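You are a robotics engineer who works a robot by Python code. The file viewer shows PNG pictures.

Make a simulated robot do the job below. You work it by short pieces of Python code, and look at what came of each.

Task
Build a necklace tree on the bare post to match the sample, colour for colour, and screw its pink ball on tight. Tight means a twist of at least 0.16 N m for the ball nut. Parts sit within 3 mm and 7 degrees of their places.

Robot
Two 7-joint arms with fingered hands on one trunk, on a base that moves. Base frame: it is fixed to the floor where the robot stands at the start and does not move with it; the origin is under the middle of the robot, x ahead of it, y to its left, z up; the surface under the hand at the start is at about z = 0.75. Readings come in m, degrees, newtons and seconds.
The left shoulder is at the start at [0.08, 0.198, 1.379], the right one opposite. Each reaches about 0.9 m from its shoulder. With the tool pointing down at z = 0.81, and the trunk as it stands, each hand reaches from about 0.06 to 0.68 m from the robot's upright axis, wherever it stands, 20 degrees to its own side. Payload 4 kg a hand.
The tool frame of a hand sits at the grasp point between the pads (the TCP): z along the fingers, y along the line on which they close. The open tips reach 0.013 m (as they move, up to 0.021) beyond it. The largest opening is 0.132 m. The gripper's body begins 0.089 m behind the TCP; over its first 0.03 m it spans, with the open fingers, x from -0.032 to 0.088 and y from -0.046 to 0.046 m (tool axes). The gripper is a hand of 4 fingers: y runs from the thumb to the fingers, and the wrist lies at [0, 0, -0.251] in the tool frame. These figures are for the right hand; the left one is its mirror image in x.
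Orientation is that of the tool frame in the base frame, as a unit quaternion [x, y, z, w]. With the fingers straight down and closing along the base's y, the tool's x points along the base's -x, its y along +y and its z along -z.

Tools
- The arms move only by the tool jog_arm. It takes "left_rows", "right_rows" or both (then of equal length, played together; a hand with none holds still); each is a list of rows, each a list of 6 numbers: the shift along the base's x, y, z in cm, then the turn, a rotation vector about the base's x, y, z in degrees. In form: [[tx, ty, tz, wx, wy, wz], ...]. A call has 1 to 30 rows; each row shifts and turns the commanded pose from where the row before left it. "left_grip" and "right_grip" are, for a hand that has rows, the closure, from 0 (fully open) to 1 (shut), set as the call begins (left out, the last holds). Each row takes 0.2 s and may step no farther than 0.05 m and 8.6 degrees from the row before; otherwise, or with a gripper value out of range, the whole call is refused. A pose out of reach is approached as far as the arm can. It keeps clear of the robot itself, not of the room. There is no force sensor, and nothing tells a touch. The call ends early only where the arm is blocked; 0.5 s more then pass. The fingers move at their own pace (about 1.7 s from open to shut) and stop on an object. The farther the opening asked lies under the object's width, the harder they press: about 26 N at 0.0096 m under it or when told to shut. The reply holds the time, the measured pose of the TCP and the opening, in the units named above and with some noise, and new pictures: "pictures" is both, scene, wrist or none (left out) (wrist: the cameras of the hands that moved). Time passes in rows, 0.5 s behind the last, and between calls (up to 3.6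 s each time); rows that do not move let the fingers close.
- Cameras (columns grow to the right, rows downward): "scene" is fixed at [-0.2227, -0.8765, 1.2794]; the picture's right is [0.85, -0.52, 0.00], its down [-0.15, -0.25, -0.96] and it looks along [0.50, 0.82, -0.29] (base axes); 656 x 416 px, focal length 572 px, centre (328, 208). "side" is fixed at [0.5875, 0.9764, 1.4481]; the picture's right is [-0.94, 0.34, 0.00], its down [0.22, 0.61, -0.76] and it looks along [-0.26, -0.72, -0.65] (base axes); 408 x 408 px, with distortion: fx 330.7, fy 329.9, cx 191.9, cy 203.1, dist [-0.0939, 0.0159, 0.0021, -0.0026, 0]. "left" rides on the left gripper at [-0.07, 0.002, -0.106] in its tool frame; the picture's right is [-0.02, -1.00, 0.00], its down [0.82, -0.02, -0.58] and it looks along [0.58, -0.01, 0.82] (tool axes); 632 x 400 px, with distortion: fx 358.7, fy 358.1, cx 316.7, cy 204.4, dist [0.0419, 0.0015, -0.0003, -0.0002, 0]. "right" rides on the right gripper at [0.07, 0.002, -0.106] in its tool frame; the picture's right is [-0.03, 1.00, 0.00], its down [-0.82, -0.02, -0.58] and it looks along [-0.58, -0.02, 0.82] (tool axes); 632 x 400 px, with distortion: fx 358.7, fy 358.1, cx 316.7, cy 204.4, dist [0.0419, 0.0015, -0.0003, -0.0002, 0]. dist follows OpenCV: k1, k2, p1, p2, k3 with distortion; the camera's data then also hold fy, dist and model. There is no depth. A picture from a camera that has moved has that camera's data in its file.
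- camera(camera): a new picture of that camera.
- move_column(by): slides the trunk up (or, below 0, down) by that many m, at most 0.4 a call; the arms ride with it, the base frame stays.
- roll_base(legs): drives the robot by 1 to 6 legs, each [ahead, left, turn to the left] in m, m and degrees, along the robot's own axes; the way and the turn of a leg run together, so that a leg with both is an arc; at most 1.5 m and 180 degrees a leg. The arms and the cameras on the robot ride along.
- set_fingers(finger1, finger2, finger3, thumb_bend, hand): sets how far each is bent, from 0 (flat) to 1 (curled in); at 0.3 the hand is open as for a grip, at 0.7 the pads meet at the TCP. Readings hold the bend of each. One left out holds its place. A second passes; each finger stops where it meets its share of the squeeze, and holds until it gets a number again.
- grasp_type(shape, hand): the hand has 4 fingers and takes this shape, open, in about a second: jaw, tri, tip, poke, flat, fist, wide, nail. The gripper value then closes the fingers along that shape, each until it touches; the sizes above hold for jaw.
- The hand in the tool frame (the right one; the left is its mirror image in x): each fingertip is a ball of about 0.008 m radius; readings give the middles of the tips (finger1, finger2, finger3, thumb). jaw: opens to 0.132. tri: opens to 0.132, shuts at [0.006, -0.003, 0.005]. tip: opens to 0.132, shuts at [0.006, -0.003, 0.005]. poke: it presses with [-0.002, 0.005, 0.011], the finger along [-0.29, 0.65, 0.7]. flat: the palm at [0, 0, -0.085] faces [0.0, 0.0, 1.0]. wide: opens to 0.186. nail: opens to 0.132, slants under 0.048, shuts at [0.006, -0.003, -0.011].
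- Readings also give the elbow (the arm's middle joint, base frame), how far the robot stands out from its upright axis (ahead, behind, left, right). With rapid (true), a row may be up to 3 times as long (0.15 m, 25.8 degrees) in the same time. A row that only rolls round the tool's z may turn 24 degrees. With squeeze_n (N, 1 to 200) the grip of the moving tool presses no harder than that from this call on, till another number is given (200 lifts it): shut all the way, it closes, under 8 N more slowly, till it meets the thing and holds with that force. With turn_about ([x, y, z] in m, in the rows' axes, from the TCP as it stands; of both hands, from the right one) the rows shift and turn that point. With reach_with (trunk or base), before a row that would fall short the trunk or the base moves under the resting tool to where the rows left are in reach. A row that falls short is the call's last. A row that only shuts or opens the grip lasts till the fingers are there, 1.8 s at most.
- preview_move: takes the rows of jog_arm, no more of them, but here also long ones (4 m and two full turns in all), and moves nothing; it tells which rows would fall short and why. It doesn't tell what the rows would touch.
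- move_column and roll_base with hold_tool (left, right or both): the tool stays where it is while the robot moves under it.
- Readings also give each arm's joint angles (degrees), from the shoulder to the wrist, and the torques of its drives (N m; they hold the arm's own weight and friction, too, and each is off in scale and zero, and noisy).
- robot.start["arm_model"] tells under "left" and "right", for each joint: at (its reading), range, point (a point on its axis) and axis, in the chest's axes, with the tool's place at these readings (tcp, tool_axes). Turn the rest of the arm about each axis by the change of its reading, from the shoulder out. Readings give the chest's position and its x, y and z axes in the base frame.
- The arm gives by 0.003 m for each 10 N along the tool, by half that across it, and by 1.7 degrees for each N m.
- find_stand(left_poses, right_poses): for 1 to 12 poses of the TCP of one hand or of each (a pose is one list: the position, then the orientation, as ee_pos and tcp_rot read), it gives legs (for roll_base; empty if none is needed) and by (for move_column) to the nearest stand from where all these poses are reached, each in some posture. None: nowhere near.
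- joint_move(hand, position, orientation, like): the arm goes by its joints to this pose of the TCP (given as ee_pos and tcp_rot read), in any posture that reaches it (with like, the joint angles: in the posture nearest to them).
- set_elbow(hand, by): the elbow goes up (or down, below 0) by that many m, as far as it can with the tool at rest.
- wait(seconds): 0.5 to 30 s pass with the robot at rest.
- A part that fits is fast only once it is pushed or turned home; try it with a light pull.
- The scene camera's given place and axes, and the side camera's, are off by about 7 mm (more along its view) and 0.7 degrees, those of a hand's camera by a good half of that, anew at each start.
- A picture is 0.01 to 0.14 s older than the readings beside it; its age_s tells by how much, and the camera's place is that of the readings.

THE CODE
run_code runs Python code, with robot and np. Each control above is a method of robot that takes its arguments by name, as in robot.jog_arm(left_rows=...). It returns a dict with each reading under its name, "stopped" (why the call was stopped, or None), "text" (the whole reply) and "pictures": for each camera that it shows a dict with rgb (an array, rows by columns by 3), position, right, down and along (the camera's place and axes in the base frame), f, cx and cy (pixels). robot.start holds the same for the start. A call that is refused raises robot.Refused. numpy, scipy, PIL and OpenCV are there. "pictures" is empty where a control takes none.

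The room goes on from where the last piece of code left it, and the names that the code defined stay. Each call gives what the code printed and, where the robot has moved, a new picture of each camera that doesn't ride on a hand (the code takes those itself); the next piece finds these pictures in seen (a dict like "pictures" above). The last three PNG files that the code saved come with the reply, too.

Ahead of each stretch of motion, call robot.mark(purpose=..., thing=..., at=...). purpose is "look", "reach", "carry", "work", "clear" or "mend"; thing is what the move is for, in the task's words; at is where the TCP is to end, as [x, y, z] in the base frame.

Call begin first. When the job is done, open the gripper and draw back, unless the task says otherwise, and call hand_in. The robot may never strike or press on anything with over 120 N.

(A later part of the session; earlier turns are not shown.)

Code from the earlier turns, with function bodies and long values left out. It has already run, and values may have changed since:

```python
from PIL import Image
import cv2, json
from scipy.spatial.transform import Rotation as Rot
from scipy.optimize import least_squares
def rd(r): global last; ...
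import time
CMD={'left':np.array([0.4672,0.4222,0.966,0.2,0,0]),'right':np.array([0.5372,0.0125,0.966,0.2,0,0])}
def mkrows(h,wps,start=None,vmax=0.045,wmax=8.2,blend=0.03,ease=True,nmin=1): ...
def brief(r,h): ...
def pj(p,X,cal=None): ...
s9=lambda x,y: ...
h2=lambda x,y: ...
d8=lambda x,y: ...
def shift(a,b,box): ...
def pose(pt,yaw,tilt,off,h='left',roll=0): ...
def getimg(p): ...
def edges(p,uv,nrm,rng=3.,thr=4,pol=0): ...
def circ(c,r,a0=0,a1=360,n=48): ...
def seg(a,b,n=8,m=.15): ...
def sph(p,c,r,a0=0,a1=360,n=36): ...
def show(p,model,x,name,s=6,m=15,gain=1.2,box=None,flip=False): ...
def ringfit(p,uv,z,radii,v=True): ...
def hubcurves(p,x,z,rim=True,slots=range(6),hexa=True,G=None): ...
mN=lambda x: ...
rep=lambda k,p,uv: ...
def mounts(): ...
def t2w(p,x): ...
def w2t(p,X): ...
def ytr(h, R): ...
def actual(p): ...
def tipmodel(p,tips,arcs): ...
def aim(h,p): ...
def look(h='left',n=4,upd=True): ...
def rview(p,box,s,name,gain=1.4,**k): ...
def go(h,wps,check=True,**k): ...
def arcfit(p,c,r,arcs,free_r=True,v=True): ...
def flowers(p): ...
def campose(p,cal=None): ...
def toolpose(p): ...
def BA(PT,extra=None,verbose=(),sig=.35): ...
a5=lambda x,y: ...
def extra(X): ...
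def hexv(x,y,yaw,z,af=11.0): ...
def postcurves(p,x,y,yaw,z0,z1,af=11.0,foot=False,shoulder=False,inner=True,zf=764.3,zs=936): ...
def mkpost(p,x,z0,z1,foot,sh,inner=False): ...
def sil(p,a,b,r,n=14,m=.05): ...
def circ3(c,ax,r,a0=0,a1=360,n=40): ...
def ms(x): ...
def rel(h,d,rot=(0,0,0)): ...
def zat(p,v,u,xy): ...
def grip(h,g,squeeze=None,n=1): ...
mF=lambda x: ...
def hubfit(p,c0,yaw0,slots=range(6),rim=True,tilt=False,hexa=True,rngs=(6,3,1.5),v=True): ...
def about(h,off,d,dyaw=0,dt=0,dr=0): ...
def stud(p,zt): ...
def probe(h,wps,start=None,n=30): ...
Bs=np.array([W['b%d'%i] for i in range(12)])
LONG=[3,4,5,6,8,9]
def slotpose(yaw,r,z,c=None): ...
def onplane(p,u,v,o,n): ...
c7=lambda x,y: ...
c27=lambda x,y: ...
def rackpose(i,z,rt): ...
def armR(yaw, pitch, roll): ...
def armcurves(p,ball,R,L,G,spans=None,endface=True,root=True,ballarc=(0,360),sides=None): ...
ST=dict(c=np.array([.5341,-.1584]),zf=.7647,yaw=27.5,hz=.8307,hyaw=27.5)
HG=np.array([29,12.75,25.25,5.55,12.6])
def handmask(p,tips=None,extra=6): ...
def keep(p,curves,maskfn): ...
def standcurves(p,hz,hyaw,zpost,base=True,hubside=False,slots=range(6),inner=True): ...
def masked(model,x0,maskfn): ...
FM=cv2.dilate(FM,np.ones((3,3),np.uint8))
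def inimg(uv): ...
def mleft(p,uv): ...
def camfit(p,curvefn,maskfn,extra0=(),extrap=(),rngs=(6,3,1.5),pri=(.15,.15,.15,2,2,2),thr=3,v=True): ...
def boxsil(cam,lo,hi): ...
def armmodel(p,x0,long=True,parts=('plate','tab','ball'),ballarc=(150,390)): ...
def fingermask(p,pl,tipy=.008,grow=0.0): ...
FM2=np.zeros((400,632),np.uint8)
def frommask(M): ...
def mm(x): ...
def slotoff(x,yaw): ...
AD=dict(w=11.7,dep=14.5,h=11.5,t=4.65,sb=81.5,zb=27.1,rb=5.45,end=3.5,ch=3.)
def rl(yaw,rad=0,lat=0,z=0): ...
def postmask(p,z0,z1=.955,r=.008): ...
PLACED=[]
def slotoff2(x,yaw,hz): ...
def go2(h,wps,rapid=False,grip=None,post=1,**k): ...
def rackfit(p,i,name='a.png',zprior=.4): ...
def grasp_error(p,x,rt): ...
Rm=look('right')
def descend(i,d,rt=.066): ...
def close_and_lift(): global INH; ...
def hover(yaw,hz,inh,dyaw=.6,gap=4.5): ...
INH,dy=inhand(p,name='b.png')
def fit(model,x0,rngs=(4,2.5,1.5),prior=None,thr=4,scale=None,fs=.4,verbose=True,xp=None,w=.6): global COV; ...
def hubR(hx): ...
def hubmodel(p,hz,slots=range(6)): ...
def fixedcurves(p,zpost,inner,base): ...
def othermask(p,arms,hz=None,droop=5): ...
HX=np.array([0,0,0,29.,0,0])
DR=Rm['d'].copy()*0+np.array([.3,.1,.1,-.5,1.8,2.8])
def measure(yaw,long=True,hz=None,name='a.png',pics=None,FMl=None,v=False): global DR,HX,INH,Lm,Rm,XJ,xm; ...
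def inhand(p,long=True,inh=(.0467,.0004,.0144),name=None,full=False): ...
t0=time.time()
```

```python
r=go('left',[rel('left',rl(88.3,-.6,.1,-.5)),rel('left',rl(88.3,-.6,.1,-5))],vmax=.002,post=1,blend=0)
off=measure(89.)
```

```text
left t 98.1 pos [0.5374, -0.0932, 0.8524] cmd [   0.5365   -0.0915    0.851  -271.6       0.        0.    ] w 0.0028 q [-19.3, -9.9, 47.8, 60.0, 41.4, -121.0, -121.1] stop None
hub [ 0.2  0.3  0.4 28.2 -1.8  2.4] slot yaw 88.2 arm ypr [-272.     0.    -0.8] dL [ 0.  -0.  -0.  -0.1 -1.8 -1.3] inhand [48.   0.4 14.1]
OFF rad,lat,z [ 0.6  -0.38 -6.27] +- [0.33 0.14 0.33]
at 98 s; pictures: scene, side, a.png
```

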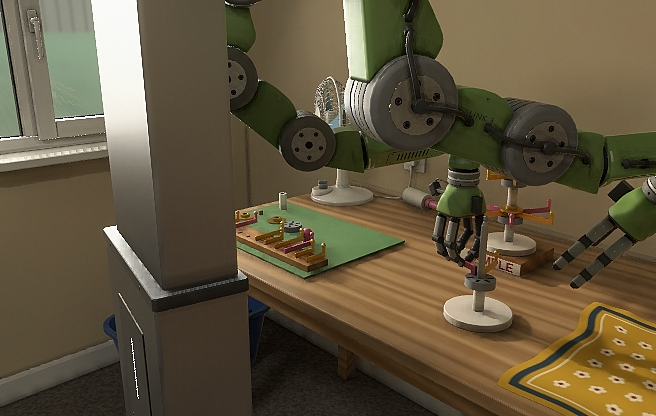

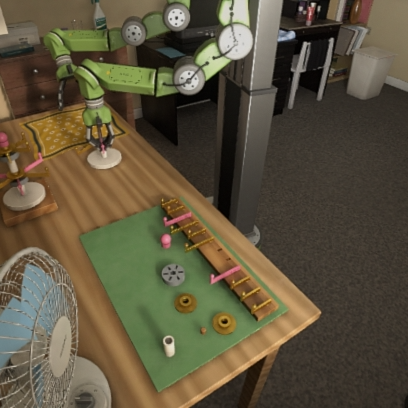

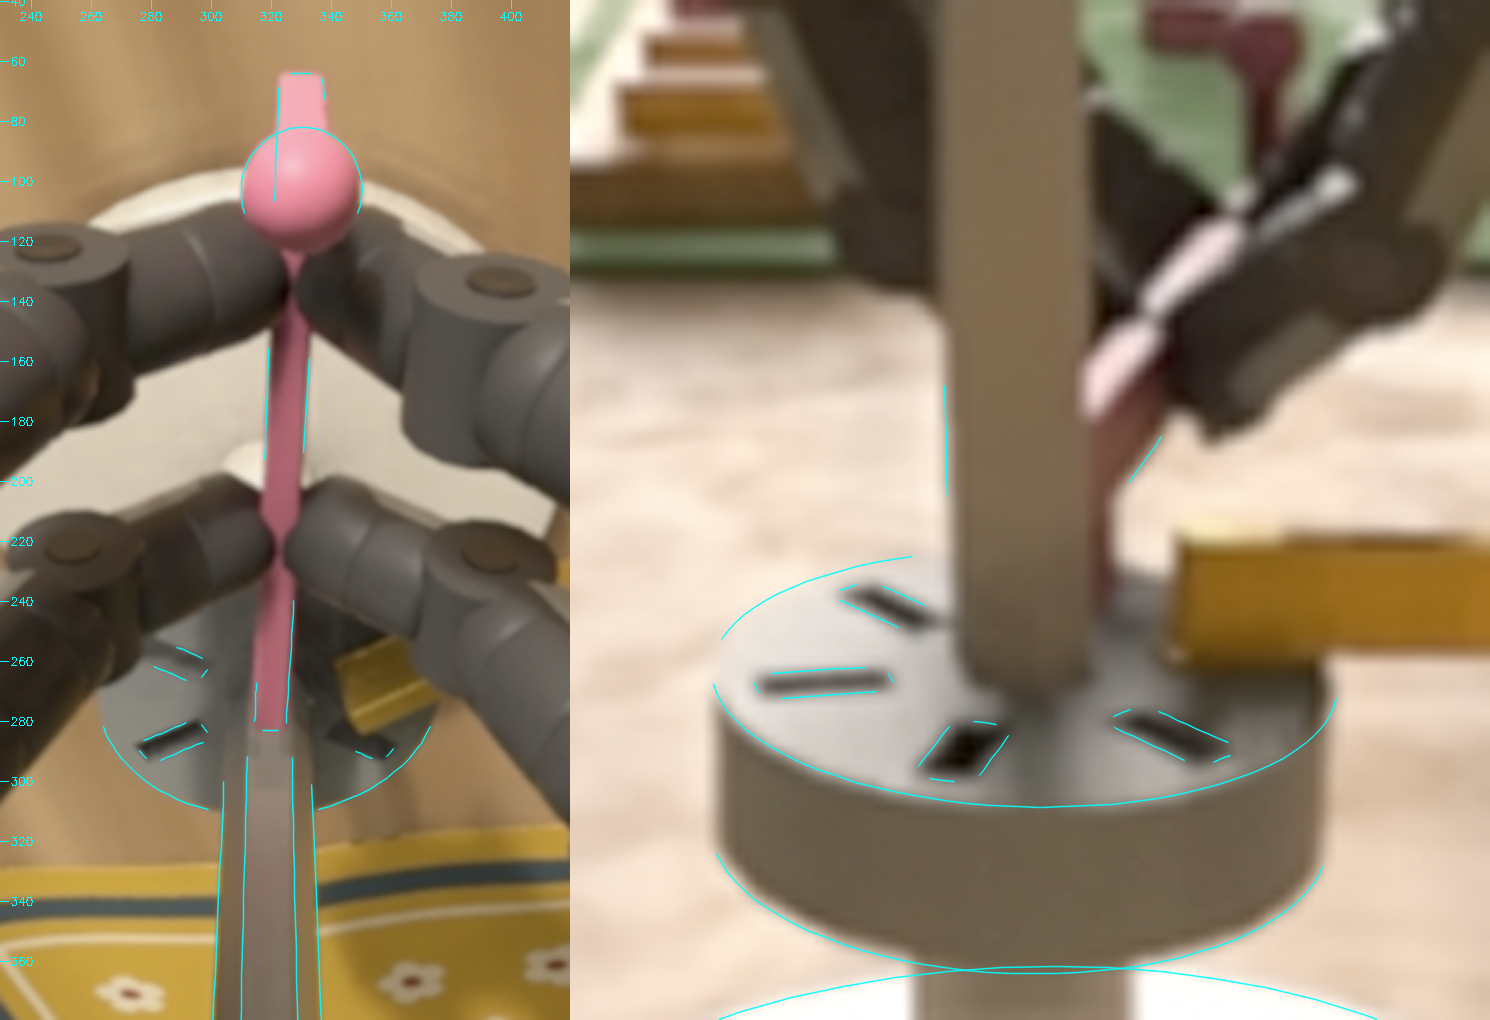

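```python
r=go('left',[rel('left',rl(88.3,0,0,-9))],vmax=.004,post=1)
off=measure(89.,name='b.png')
assert off[2]<-13.5
def leave(thing,i,rt,via,zup=.05):
    c=CMD['left'].copy()
    robot.mark(purpose="clear",thing=thing,at=[float(x) for x in c[:3]+[0,0,zup]])
    grip('left',.865)
    robot.mark(purpose="reach",thing=NAME[i],at=[float(x) for x in rackpose(i,.790,rt)[:3]])
    hv=rackpose(i,.828,rt)
    r=go('left',[c+[0,0,.035,0,0,0]],vmax=.02,quiet=True)
    wps=[c+[0,0,zup,0,0,0]]+via+[hv+[.012,-.025,.04,0,0,0],hv]
    n=len(mkrows('left',wps,vmax=.045,blend=.03)[0])
    r=go2('left',wps,rapid=n>27,vmax=.045,wmax=13 if n>27 else 8.2,blend=.03,post=1)
    p=look(); x=rackfit(p,i); e=grasp_error(p,x,rt); print('to grasp',e.round(2),'yaw',round(x[3]-actual(p)[3],2)); return e
NAME={i:('long pink arm' if i in(3,4,9) else 'long gold arm' if i in LONG else 'short gold arm') for i in range(12)}
PLACED.append((88.3,ST['hz'],True))
e=leave('long pink arm',6,.066,[[.52,-.02,.905,-255,0]])
Rm=look('right'); rview(Rm,(190,90,400,250),5,'c.png');
```

```text
left t 99.3 pos [0.5366, -0.0933, 0.8434] cmd [   0.5365   -0.0915    0.842  -271.6       0.        0.    ] w 0.0028 q [-19.3, -9.4, 46.3, 59.7, 40.3, -119.1, -122.3] stop None
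hub [ 0.1  0.5  0.5 28.3 -3.5  1.1] slot yaw 88.3 arm ypr [-272.    -0.5   -0.7] dL [ 0.   0.  -0.  -0.4 -1.2 -1.3] inhand [48.   0.5 13.7]
OFF rad,lat,z [  0.72  -0.39 -14.15] +- [0.42 0.14 0.43]
grip 0.0184 jaw [[-0.0175, 0.0161, 0.0048], [0.0175, 0.0152, 0.0051], [0.0182, -0.017, 0.0051], [-0.0175, -0.0163, 0.0047]] None
left t 107.7 pos [0.3644, 0.4054, 0.8278] cmd [ 0.3642  0.4075  0.828  11.7     0.      0.    ] w 0.0188 q [59.4, -13.2, 68.1, 30.6, 32.3, -102.8, 74.1] stop None
fit [317.   398.26 775.54  11.94  -0.02  -0.07] 
 sd [0.1  0.07 0.38 0.07 0.09 0.1 ] n 118 med 0.37 inl 0.7
to grasp [  0.22   1.89 -38.38] yaw 0.36
at 108 s; pictures: scene, side, b.png, a.png, c.png
```

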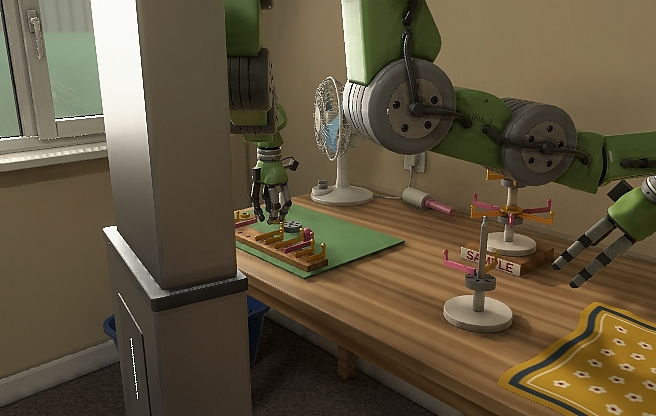

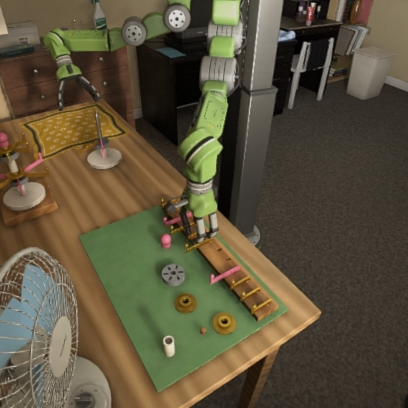

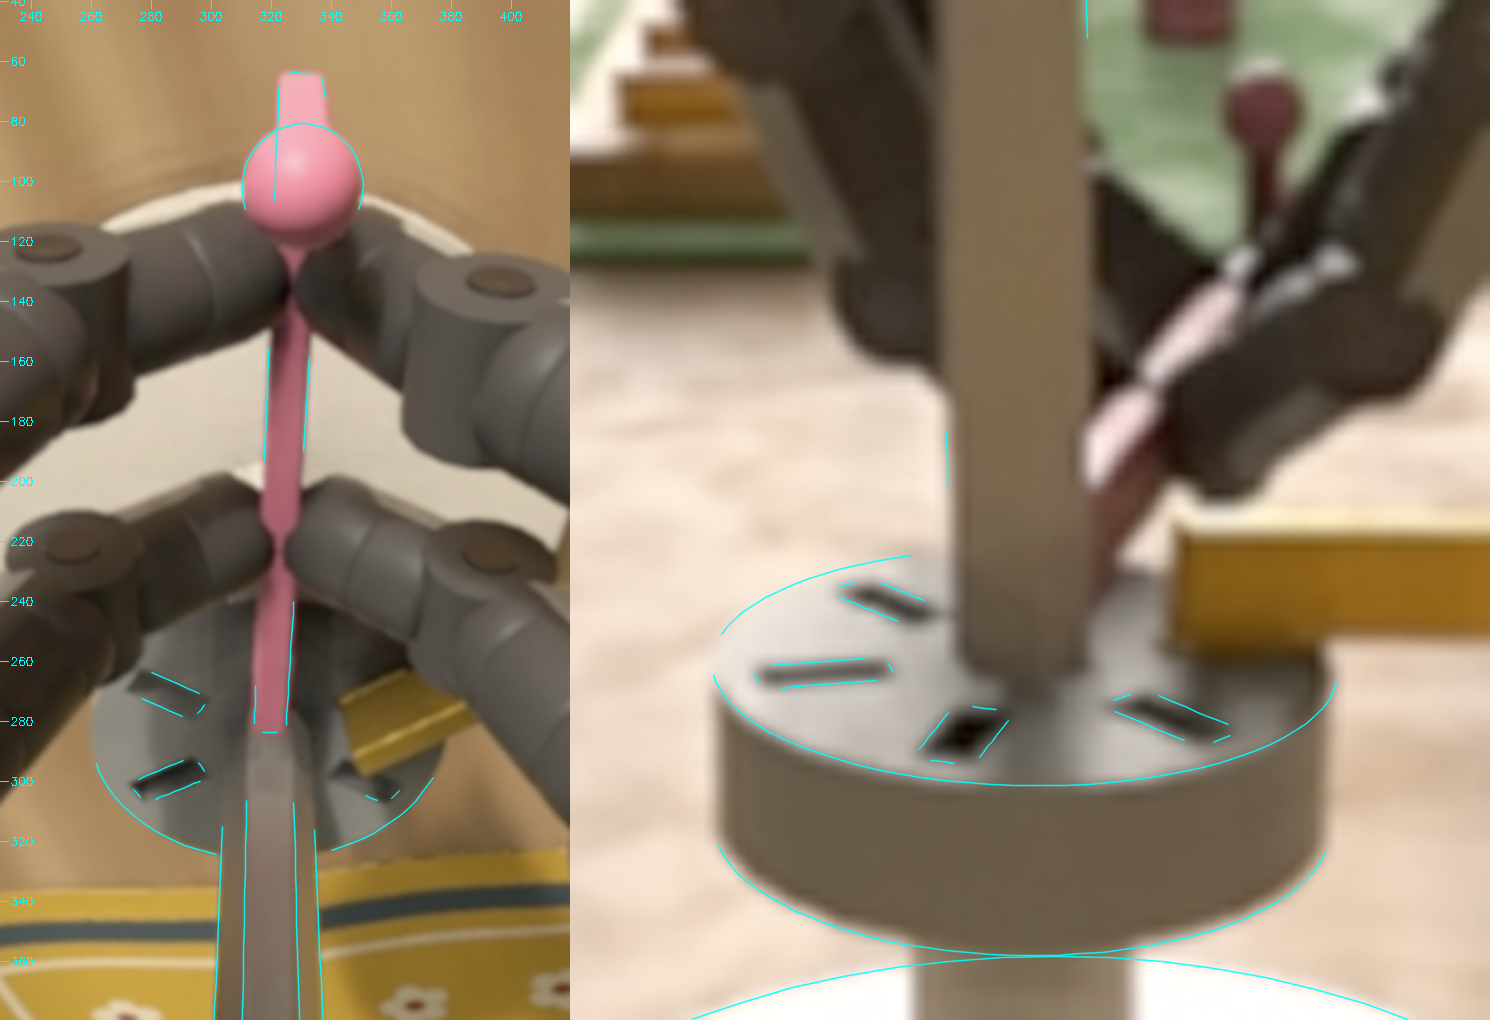

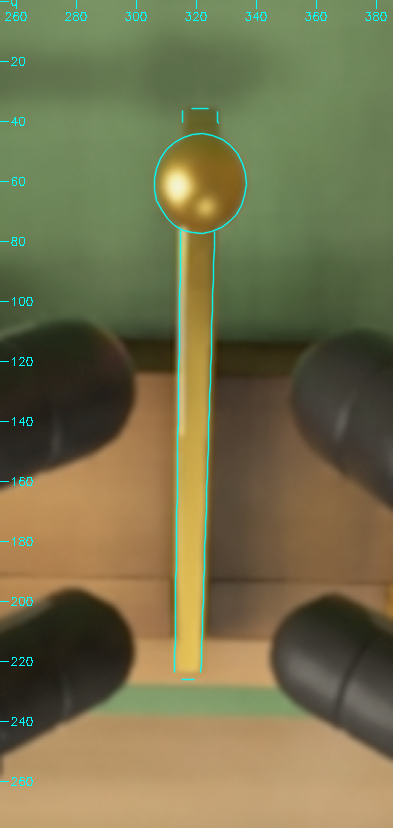

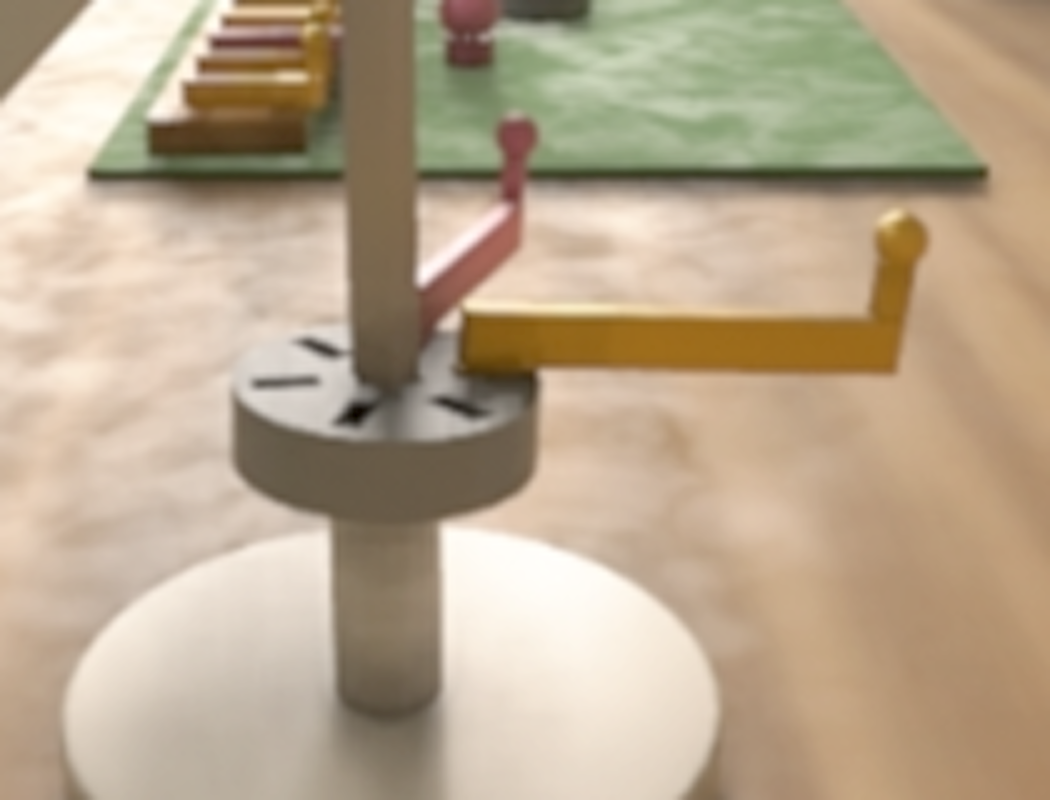

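```python
Bs[:,2]=.8015
e,xk=descend(6,[.1,1.4,-38.8])
```

```text
left t 109.1 pos [0.3634, 0.407, 0.79] cmd [ 0.3643  0.4089  0.7892 11.7     0.      0.    ] w 0.0188 q [59.5, -7.9, 60.0, 26.9, 28.7, -94.4, 70.3] stop None
fit [317.87 396.24 773.37  12.01   0.05  -0.01] 
 sd [0.1  0.06 0.19 0.06 0.08 0.09] n 115 med 0.24 inl 0.81
grasp err rad,lat,z [-0.65 -0.13 -1.78]
at 109 s; pictures: scene, side, a.png
```

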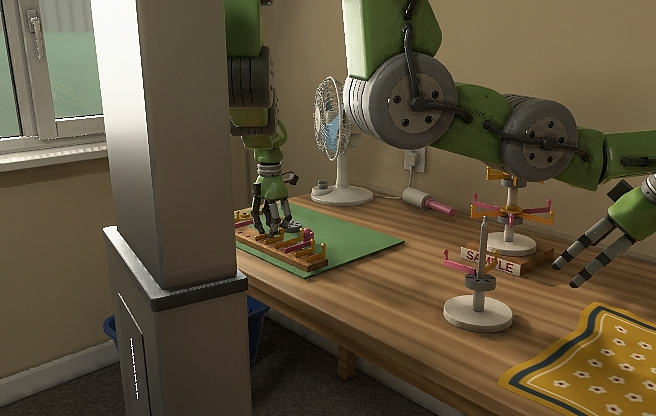

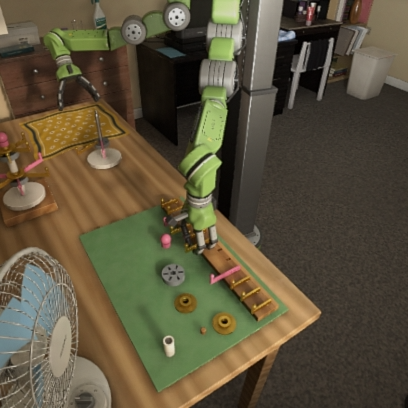

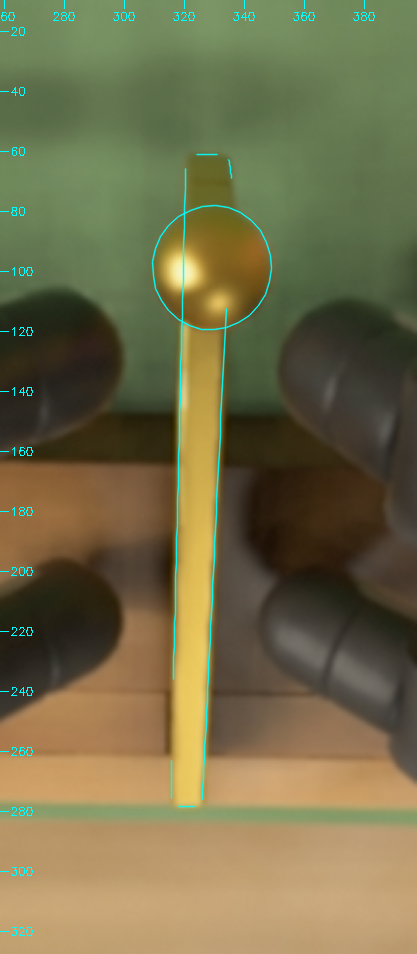

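```python
def grasp_error(p,x,rt):
    R=armR(x[3],0,0); want=x[:3]+R@[rt*1000-19,-.5,AD['h']+4.8]
    return want-toolpose(p)[0]*1000
def carry(i,yaw,via,hz=None,zc=.085,gap=4.5,inh0=(.0467,.0004,.0144)):
    global INH
    hz=ST['hz'] if hz is None else hz; long=i in LONG
    grip('left',1.0,squeeze=18)
    c=CMD['left'].copy()
    robot.mark(purpose="carry",thing=NAME[i]+" to its slot in the hub",at=[float(x) for x in hover(yaw,hz,np.array(inh0))[:3]-[0,0,.019]])
    r=go('left',[c+[0,0,.022,0,0,0]],vmax=.011,quiet=True)
    p=look(); INH,dy=inhand(p,long,inh0); print('in hand',(INH*1000).round(1),round(dy,2))
    a=np.radians(yaw); sz=(hubR(HX)@[19*np.cos(a),19*np.sin(a),0])[2]/1000
    hv=hover(yaw,hz+sz,INH,dy,gap); out=np.r_[rl(yaw,.010),0,0,0]
    wps=[c+[0,0,zc,0,0,0]]+via+[hv+out+[0,0,.034,0,0,0],hv+[0,0,.016,0,0,0]]
    n=len(mkrows('left',wps,vmax=.045,blend=.03)[0])
    r=go2('left',wps,rapid=n>28,vmax=.045,wmax=13 if n>28 else 8.2,blend=.03,post=0)
    r=go('left',[hv],vmax=.006,post=1)
    return measure(yaw%360,long,hz)
off=carry(6,-211.7,[[.47,.0,.905,-195,0]])
```

```text
grip 0.0017 jaw [[-0.0177, 0.0072, 0.0047], [0.0178, 0.0074, 0.0044], [0.0174, -0.0076, 0.0048], [-0.0177, -0.0079, 0.0054]] None
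in hand [47.7  0.8 14.8] -0.31
left t 113.6 pos [0.3956, 0.2866, 0.8829] cmd [   0.4776   -0.1229    0.8817 -211.3904    0.        0.    ] w 0.0014 q [44.4, -38.8, 83.5, 49.3, 37.9, -115.1, 33.9] stop stopped in row 8 (left hand): the arm was blocked (arm near the robot's body); the commanded pose is now the measured one
time_s: 113.6
left_ee_pos: [0.3956, 0.2866, 0.8829]
left_tcp_rot: [0.42, 0.908, 0.001, -0.003]
left_gripper_width: 0.0014
left_shape: jaw
left_bend: [0.7, 0.71, 0.7, 0.69]
left_fingertips: [[-0.0177, 0.0072, 0.0047], [0.0178, 0.0074, 0.0044], [0.0172, -0.0073, 0.0035], [-0.0177, -0.0079, 0.0054]]
left_joint angles: [44.4, -38.8, 83.5, 49.3, 37.9, -115.1, 33.9]
left_joint torques: [0.59, 5.37, 10.39, 5.77, 0.07, -0.1, 0.03]
left_elbow: [0.1723, 0.0663, 1.1487]
right_ee_pos: [0.5835, -0.3388, 0.9235]
right_tcp_rot: [0.756, -0.58, -0.24, -0.183]
right_gripper_width: 0.1318
right_shape: jaw
right_bend: [0.3, 0.3, 0.3, 0.3]
right_fingertips: [[0.0182, 0.0747, 0.0051], [-0.0179, 0.0735, 0.0046], [-0.0181, -0.0748, 0.0052], [0.018, -0.0739, 0.0049]]
right_joint angles: [15.2, 5.7, 56.1, 29.3, 159.2, 137.7, -76.9]
right_joint torques: [-0.57, 12.86, 12.13, 6.07, 0.44, 0.44, -0.05]
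right_elbow: [0.3242, -0.4018, 1.1623]
left joints allow a turn about the tool's z of: [220.0, 0.0]
trunk travel left (down, up): [-0.785, 0.055]
robot x, y, heading: [0.0683, -0.1574, 0.6]
stands out: [0.614, 0.275, 0.495, 0.383]
chest position: [0.0692, -0.1559, 1.3747]
chest axes: [[1.0, 0.0037, -0.002], [-0.0037, 1.0, -0.0008], [0.002, 0.0008, 1.0]]
stopped in row 8 (left hand): the arm was blocked (arm near the robot's body); the commanded pose is now the measured one
Traceback (most recent call last):
  File "code80", line 20, in <module>
    off=carry(6,-211.7,[[.47,.0,.905,-195,0]])
  File "code80", line 17, in carry
    r=go2('left',wps,rapid=n>28,vmax=.045,wmax=13 if n>28 else 8.2,blend=.03,post=0)
  File "code71", line 14, in go2
    print(r['text']); p=snap(h,1); CMD[h]=actual(p); raise RuntimeError('stopped')
                                                     ^^^^^^^^^^^^^^^^^^^^^^^^^^^^^
RuntimeError: stopped
at 114 s; pictures: scene, side
```

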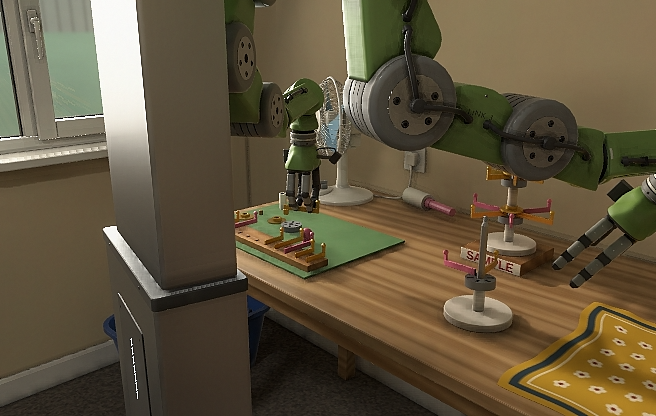

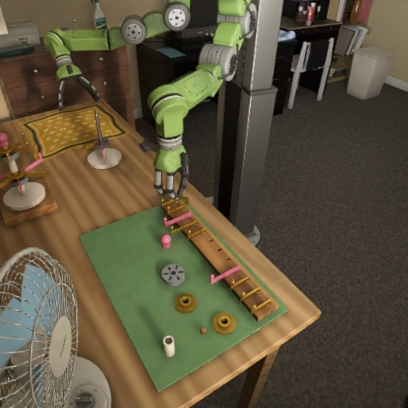

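```python
print(CMD['left'])
def finish(yaw,via,long=True,hz=None,gap=4.5,dy=None,pre=[]):
    hz=ST['hz'] if hz is None else hz
    a=np.radians(yaw); sz=(hubR(HX)@[19*np.cos(a),19*np.sin(a),0])[2]/1000
    hv=hover(yaw,hz+sz,INH,dy,gap); out=np.r_[rl(yaw,.010),0,0,0]
    wps=pre+via+[hv+out+[0,0,.034,0,0,0],hv+[0,0,.016,0,0,0]]
    n=len(mkrows('left',wps,vmax=.04,blend=.06)[0])
    r=go2('left',wps,rapid=n>29,vmax=.042 if n>29 else .04,wmax=13 if n>29 else 8.2,blend=.06,post=0)
    r=go('left',[hv],vmax=.006,post=1)
    return measure(yaw%360,long,hz)
def carry(i,yaw,via,hz=None,zc=.085,gap=4.5,inh0=(.0467,.0004,.0144),rev=False):
    global INH
    hz=ST['hz'] if hz is None else hz; long=i in LONG
    grip('left',1.0,squeeze=18)
    c=CMD['left'].copy()
    robot.mark(purpose="carry",thing=NAME[i]+" to its slot in the hub",at=[float(x) for x in hover(yaw,hz,np.array(inh0))[:3]-[0,0,.019]])
    r=go('left',[c+[0,0,.022,0,0,0]],vmax=.011,quiet=True)
    p=look(); INH,dy=inhand(p,long,inh0); print('in hand',(INH*1000).round(1),round(dy,2))
    return finish(yaw,via,long,hz,gap,dy,pre=[c+[0,0,zc,0,0,0]])
off=finish(-211.7,[[.50,.27,.89,-90,0],[.565,.10,.90,-150,0],[.51,-.04,.905,-200,0]],dy=-.3)
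```

```text
[  0.3944   0.2852   0.884  -49.5802  -0.2425   0.0057]
left t 119.1 pos [0.4779, -0.1231, 0.8814] cmd [   0.4776   -0.1229    0.8817 -211.4       0.        0.    ] w 0.0013 q [-26.6, -28.9, 71.1, 56.2, 41.9, -121.5, -53.1] stop None
left t 120.2 pos [0.4764, -0.1227, 0.8655] cmd [   0.4776   -0.1229    0.8657 -211.4       0.        0.    ] w 0.0014 q [-26.6, -27.9, 68.5, 55.9, 40.2, -118.5, -54.8] stop None
hub [ 0.2  0.7  0.5 28.  -3.8  1.7] slot yaw 148.0 arm ypr [-211.2   -0.9   -0.2] dL [-0.  -0.1 -0.1  0.1 -1.  -2.3] inhand [47.9  0.3 14.6]
OFF rad,lat,z [ 2.36 -0.04  4.88] +- [0.21 0.23 0.22]
at 120 s; pictures: scene, side, a.png
```

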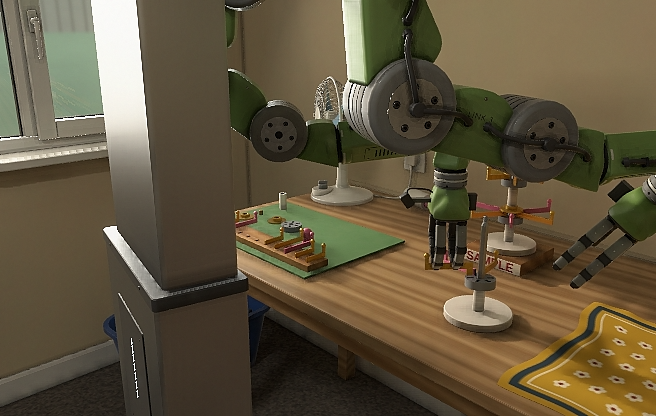

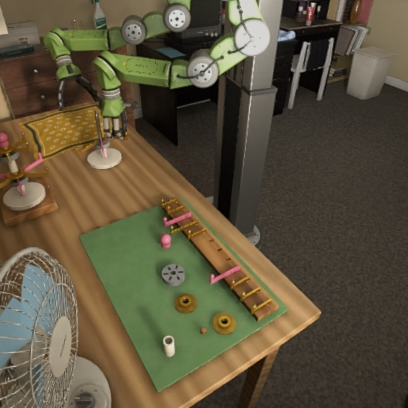

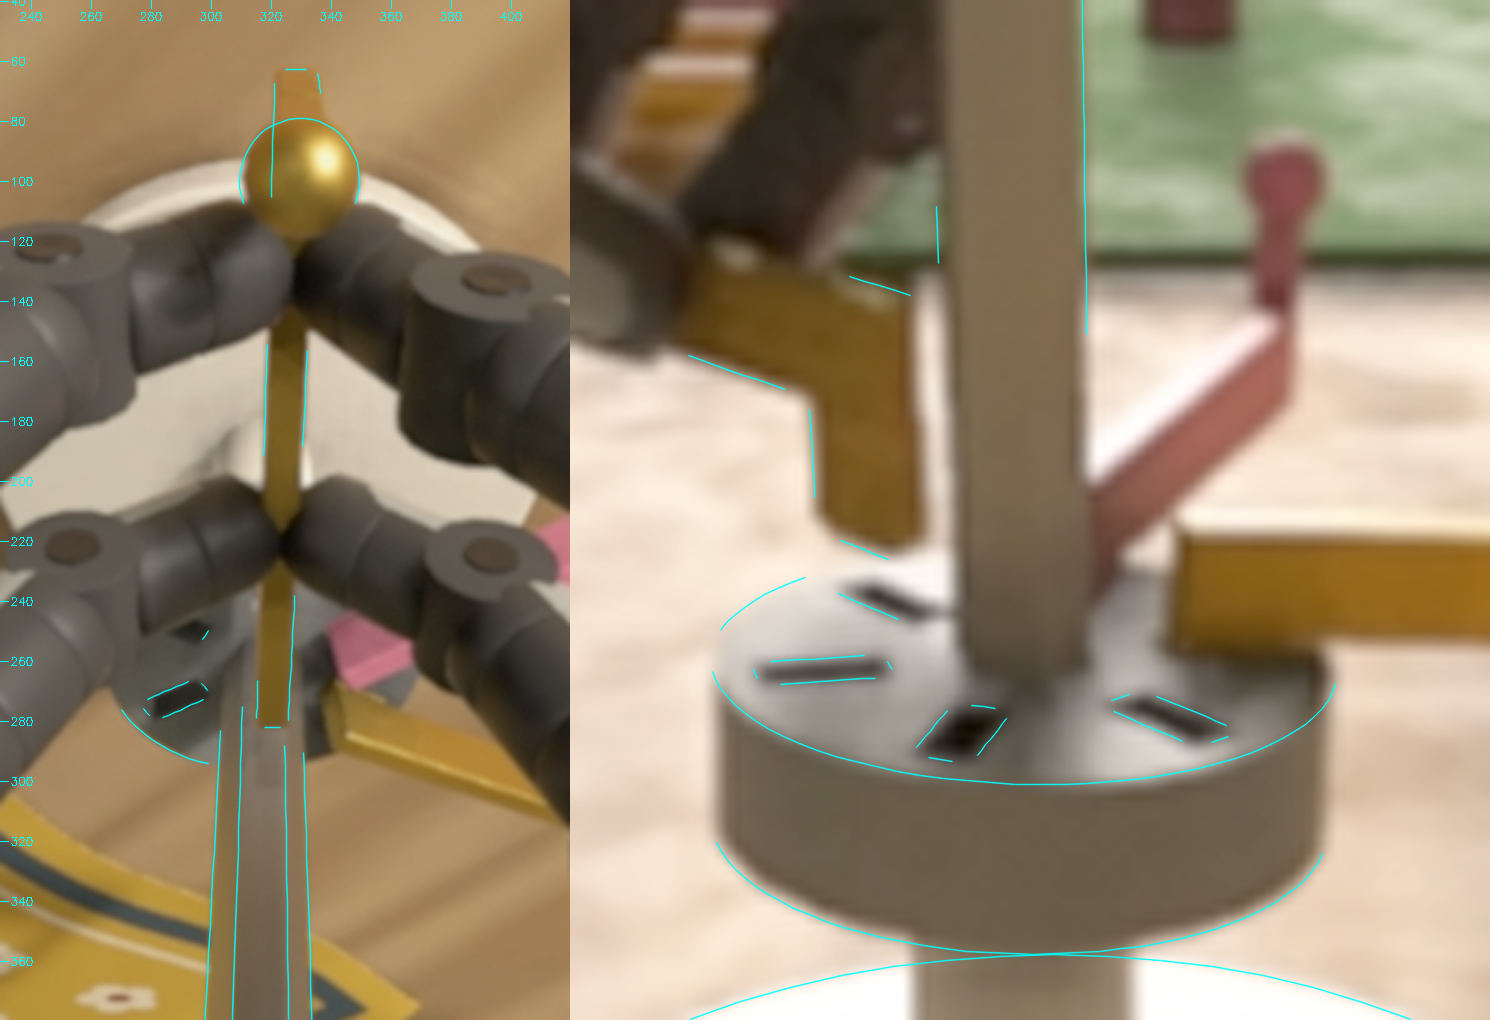

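```python
r=go('left',[rel('left',rl(148,-1.9,0,-3.))],post=1)
off=measure(148.3)
```

```text
left t 120.9 pos [0.4795, -0.1237, 0.8618] cmd [   0.4792   -0.1239    0.8627 -211.4       0.        0.    ] w 0.0014 q [-26.6, -27.0, 67.7, 55.3, 39.8, -117.9, -55.1] stop None
hub [ 0.3  0.7  0.6 27.7 -3.8  1.6] slot yaw 147.7 arm ypr [-211.1   -0.9   -0.1] dL [ 0.  -0.  -0.   0.4 -1.6 -1.6] inhand [47.9  0.3 14.6]
OFF rad,lat,z [-0.98 -0.3   2.02] +- [0.22 0.22 0.23]
at 121 s; pictures: scene, side, a.png
```

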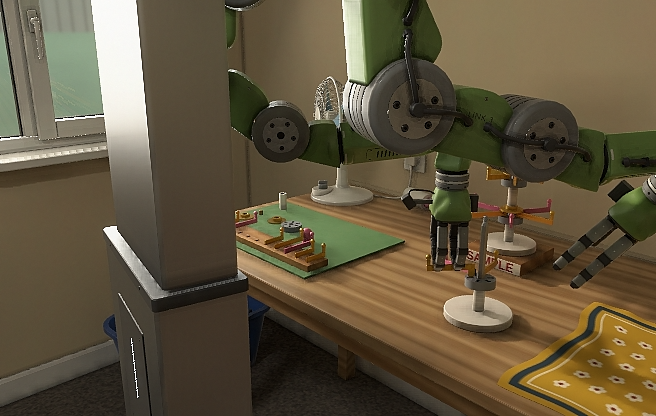

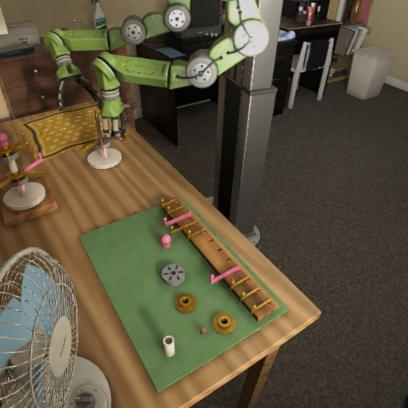

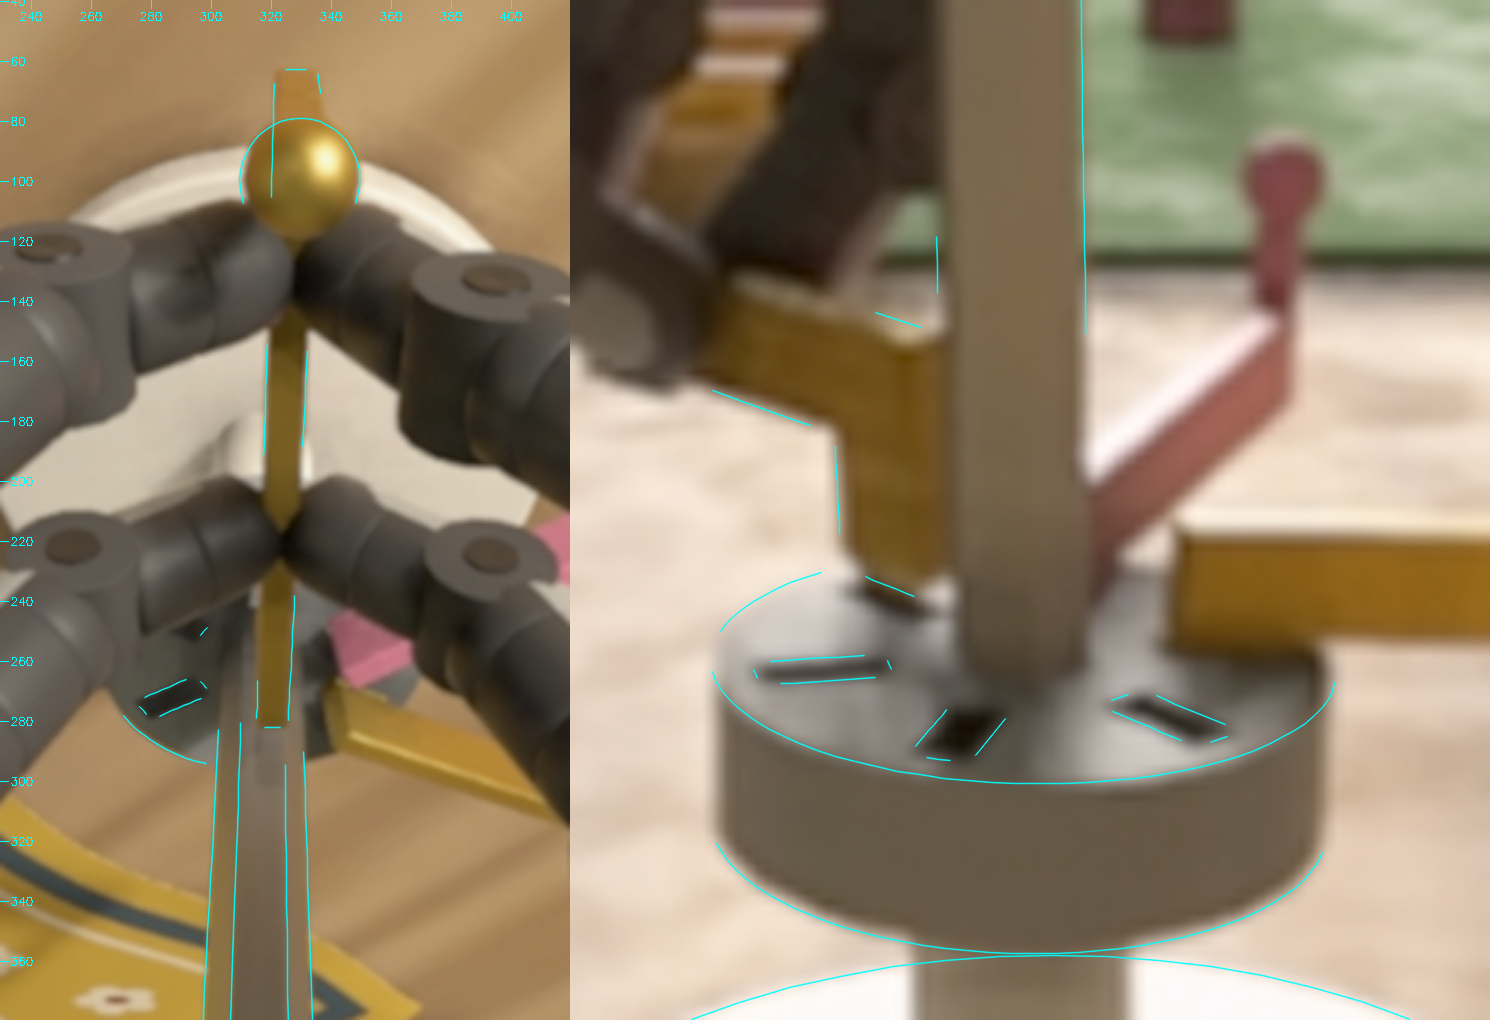

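```python
robot.mark(purpose="work",thing="long gold arm: tab into the hub's slot",at=[float(x) for x in CMD['left'][:3]-[0,0,.017]])
def enter(yaw,rad,lat,z1,z2):
    rows,_=None,None
    c=CMD['left'].copy(); a=c+np.r_[rl(yaw,rad,lat,z1)/1000,0,0,0]; b=c+np.r_[rl(yaw,rad,lat,z2)/1000,0,0,0]
    n1=max(3,int(np.ceil(abs(z1)/1.5))); n2=int(np.ceil(abs(z2-z1)/2.2))
    pts=[c+(a-c)*k/n1 for k in range(n1+1)]+[a+(b-a)*k/n2 for k in range(1,n2+1)]
    rows=[[float(v) for v in np.r_[(q[:3]-p[:3])*100,0,0,0]] for p,q in zip(pts[:-1],pts[1:])]+[[0.]*6]
    r=rd(robot.jog_arm(left_rows=rows)); CMD['left']=pts[-1].copy(); brief(r,'left')
    if r['stopped']: raise RuntimeError(r['text'])
enter(148,.6,.2,-2,-7)
off=measure(148.3)
```

```text
left t 122.4 pos [0.4787, -0.124, 0.8557] cmd [   0.4786   -0.1238    0.8557 -211.4       0.        0.    ] w 0.0014 q [-26.6, -26.7, 66.7, 55.2, 39.2, -116.6, -55.9] stop None
hub [ 0.2  0.6  0.8 28.  -3.6  1.8] slot yaw 148.0 arm ypr [-211.4   -0.9    0.1] dL [ 0.  -0.  -0.  -0.  -2.4 -1.7] inhand [48.   0.5 14.6]
OFF rad,lat,z [-0.19 -0.61 -4.79] +- [0.3  0.21 0.28]
at 122 s; pictures: scene, side, a.png
```

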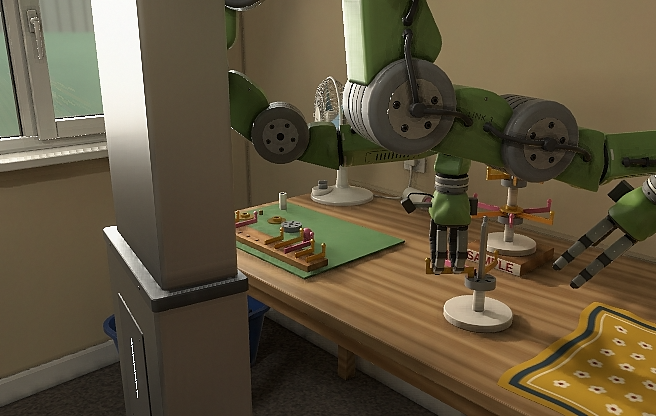

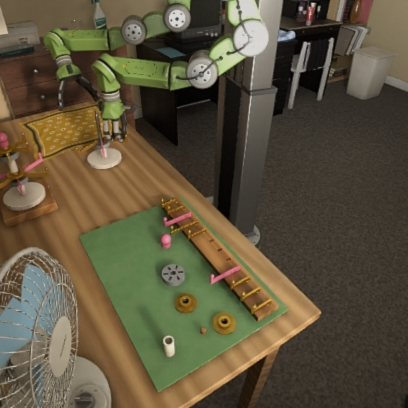

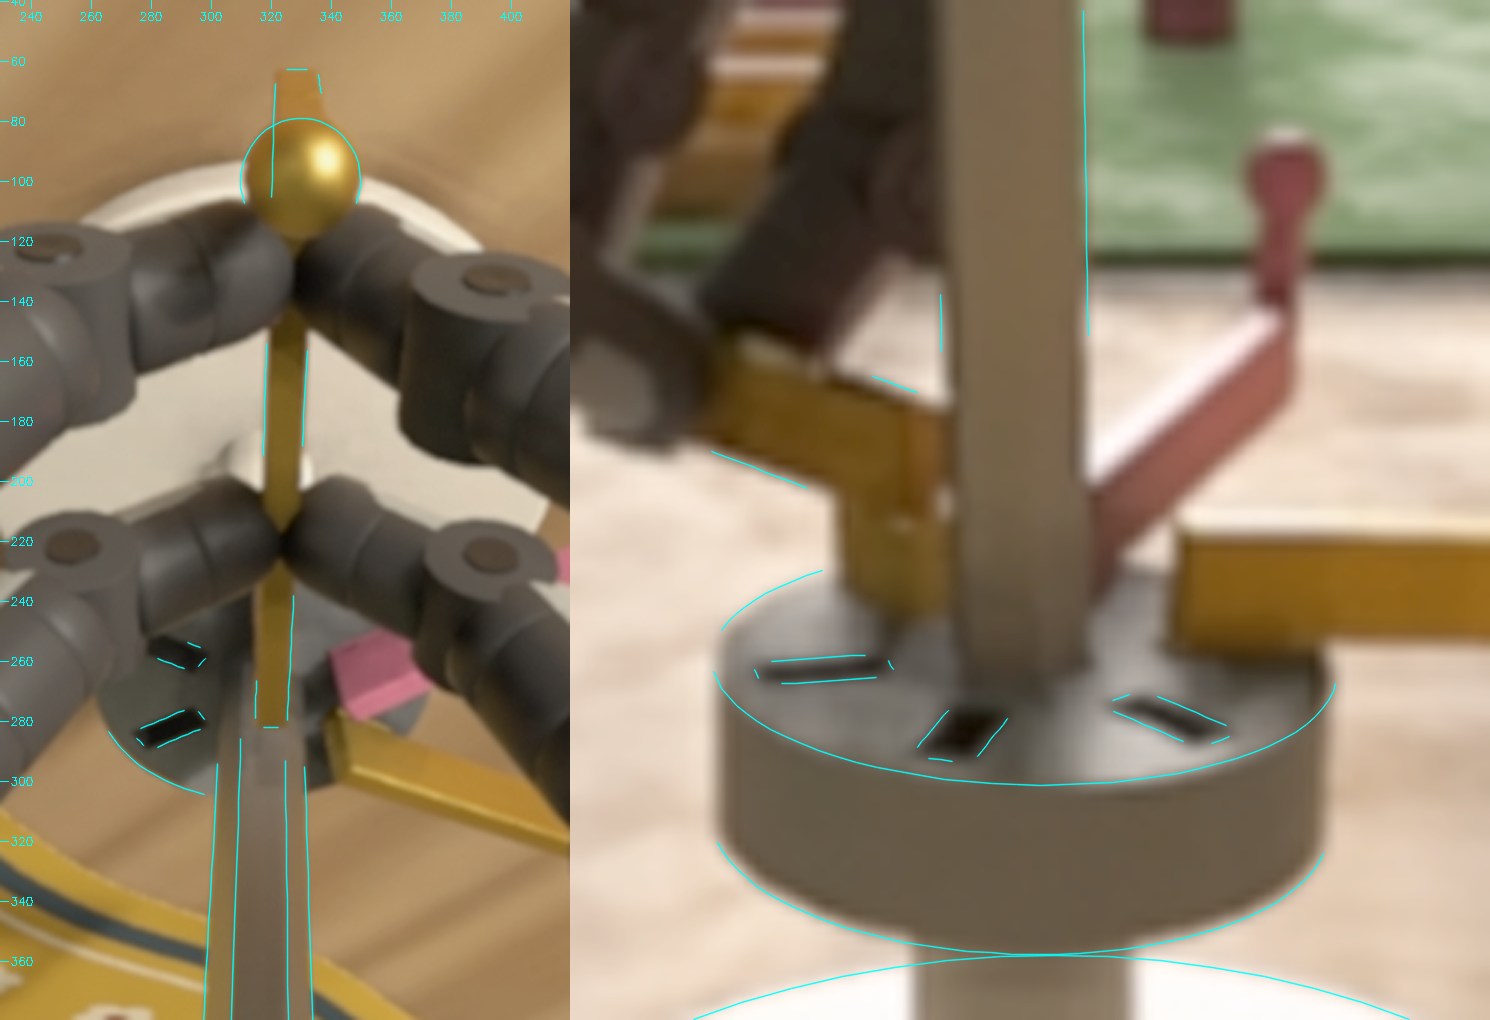

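```python
r=go('left',[rel('left',rl(148,0,0,-10.7))],vmax=.004,post=1)
off=measure(148.3,name='b.png')
assert off[2]<-13.5
def leave(thing,i,rt,via,zup=.05,appr=(.035,-.025,.035),vmax=.04):
    c=CMD['left'].copy()
    robot.mark(purpose="clear",thing=thing,at=[float(x) for x in c[:3]+[0,0,zup]])
    grip('left',.865)
    robot.mark(purpose="reach",thing=NAME[i],at=[float(x) for x in rackpose(i,.790,rt)[:3]])
    hv=rackpose(i,.828,rt)
    r=go('left',[c+[0,0,.035,0,0,0]],vmax=.02,quiet=True)
    wps=[c+[0,0,zup,0,0,0]]+via+[hv+np.r_[appr,0,0,0],hv]
    n=len(mkrows('left',wps,vmax=vmax,blend=.06)[0])
    r=go2('left',wps,rapid=n>28,vmax=vmax+(.002 if n>28 else 0),wmax=13 if n>28 else 8.2,blend=.06,post=1)
    p=look(); x=rackfit(p,i); e=grasp_error(p,x,rt); print('to grasp',e.round(2),'yaw',round(x[3]-actual(p)[3],2)); return e
PLACED.append((148.3,ST['hz'],True))
e=leave('long gold arm',3,.066,[[.505,-.04,.905,-190,0],[.555,.12,.90,-125,0],[.48,.35,.885,-40,0]])
Rm=look('right'); rview(Rm,(190,90,450,250),4,'c.png');
```

```text
left t 123.6 pos [0.4783, -0.1236, 0.8445] cmd [   0.4786   -0.1238    0.845  -211.4       0.        0.    ] w 0.0015 q [-26.5, -26.1, 64.9, 55.0, 38.0, -114.4, -57.2] stop None
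hub [ 0.   0.5  1.  27.4 -2.8 -0.2] slot yaw 147.4 arm ypr [-211.6   -0.2   -0. ] dL [-0.  -0.  -0.   0.2 -0.3 -0.6] inhand [48.1  0.8 14.2]
OFF rad,lat,z [  0.23  -0.58 -15.08] +- [0.37 0.22 0.32]
grip 0.0189 jaw [[-0.0181, 0.017, 0.0051], [0.0183, 0.0162, 0.0052], [0.0186, -0.0167, 0.0055], [-0.0198, -0.0168, 0.0052]] None
left t 131.4 pos [0.3374, 0.5254, 0.8263] cmd [ 0.3388  0.5233  0.828  11.7     0.      0.    ] w 0.0189 q [68.3, 21.0, 43.4, 13.3, 27.4, -92.5, 61.0] stop None
fit [292.81 513.75 774.19  12.01   0.03   0.04] 
 sd [0.1  0.06 0.26 0.06 0.09 0.09] n 119 med 0.22 inl 0.92
to grasp [  0.84  -1.35 -35.76] yaw 0.01
at 131 s; pictures: scene, side, b.png, a.png, c.png
```

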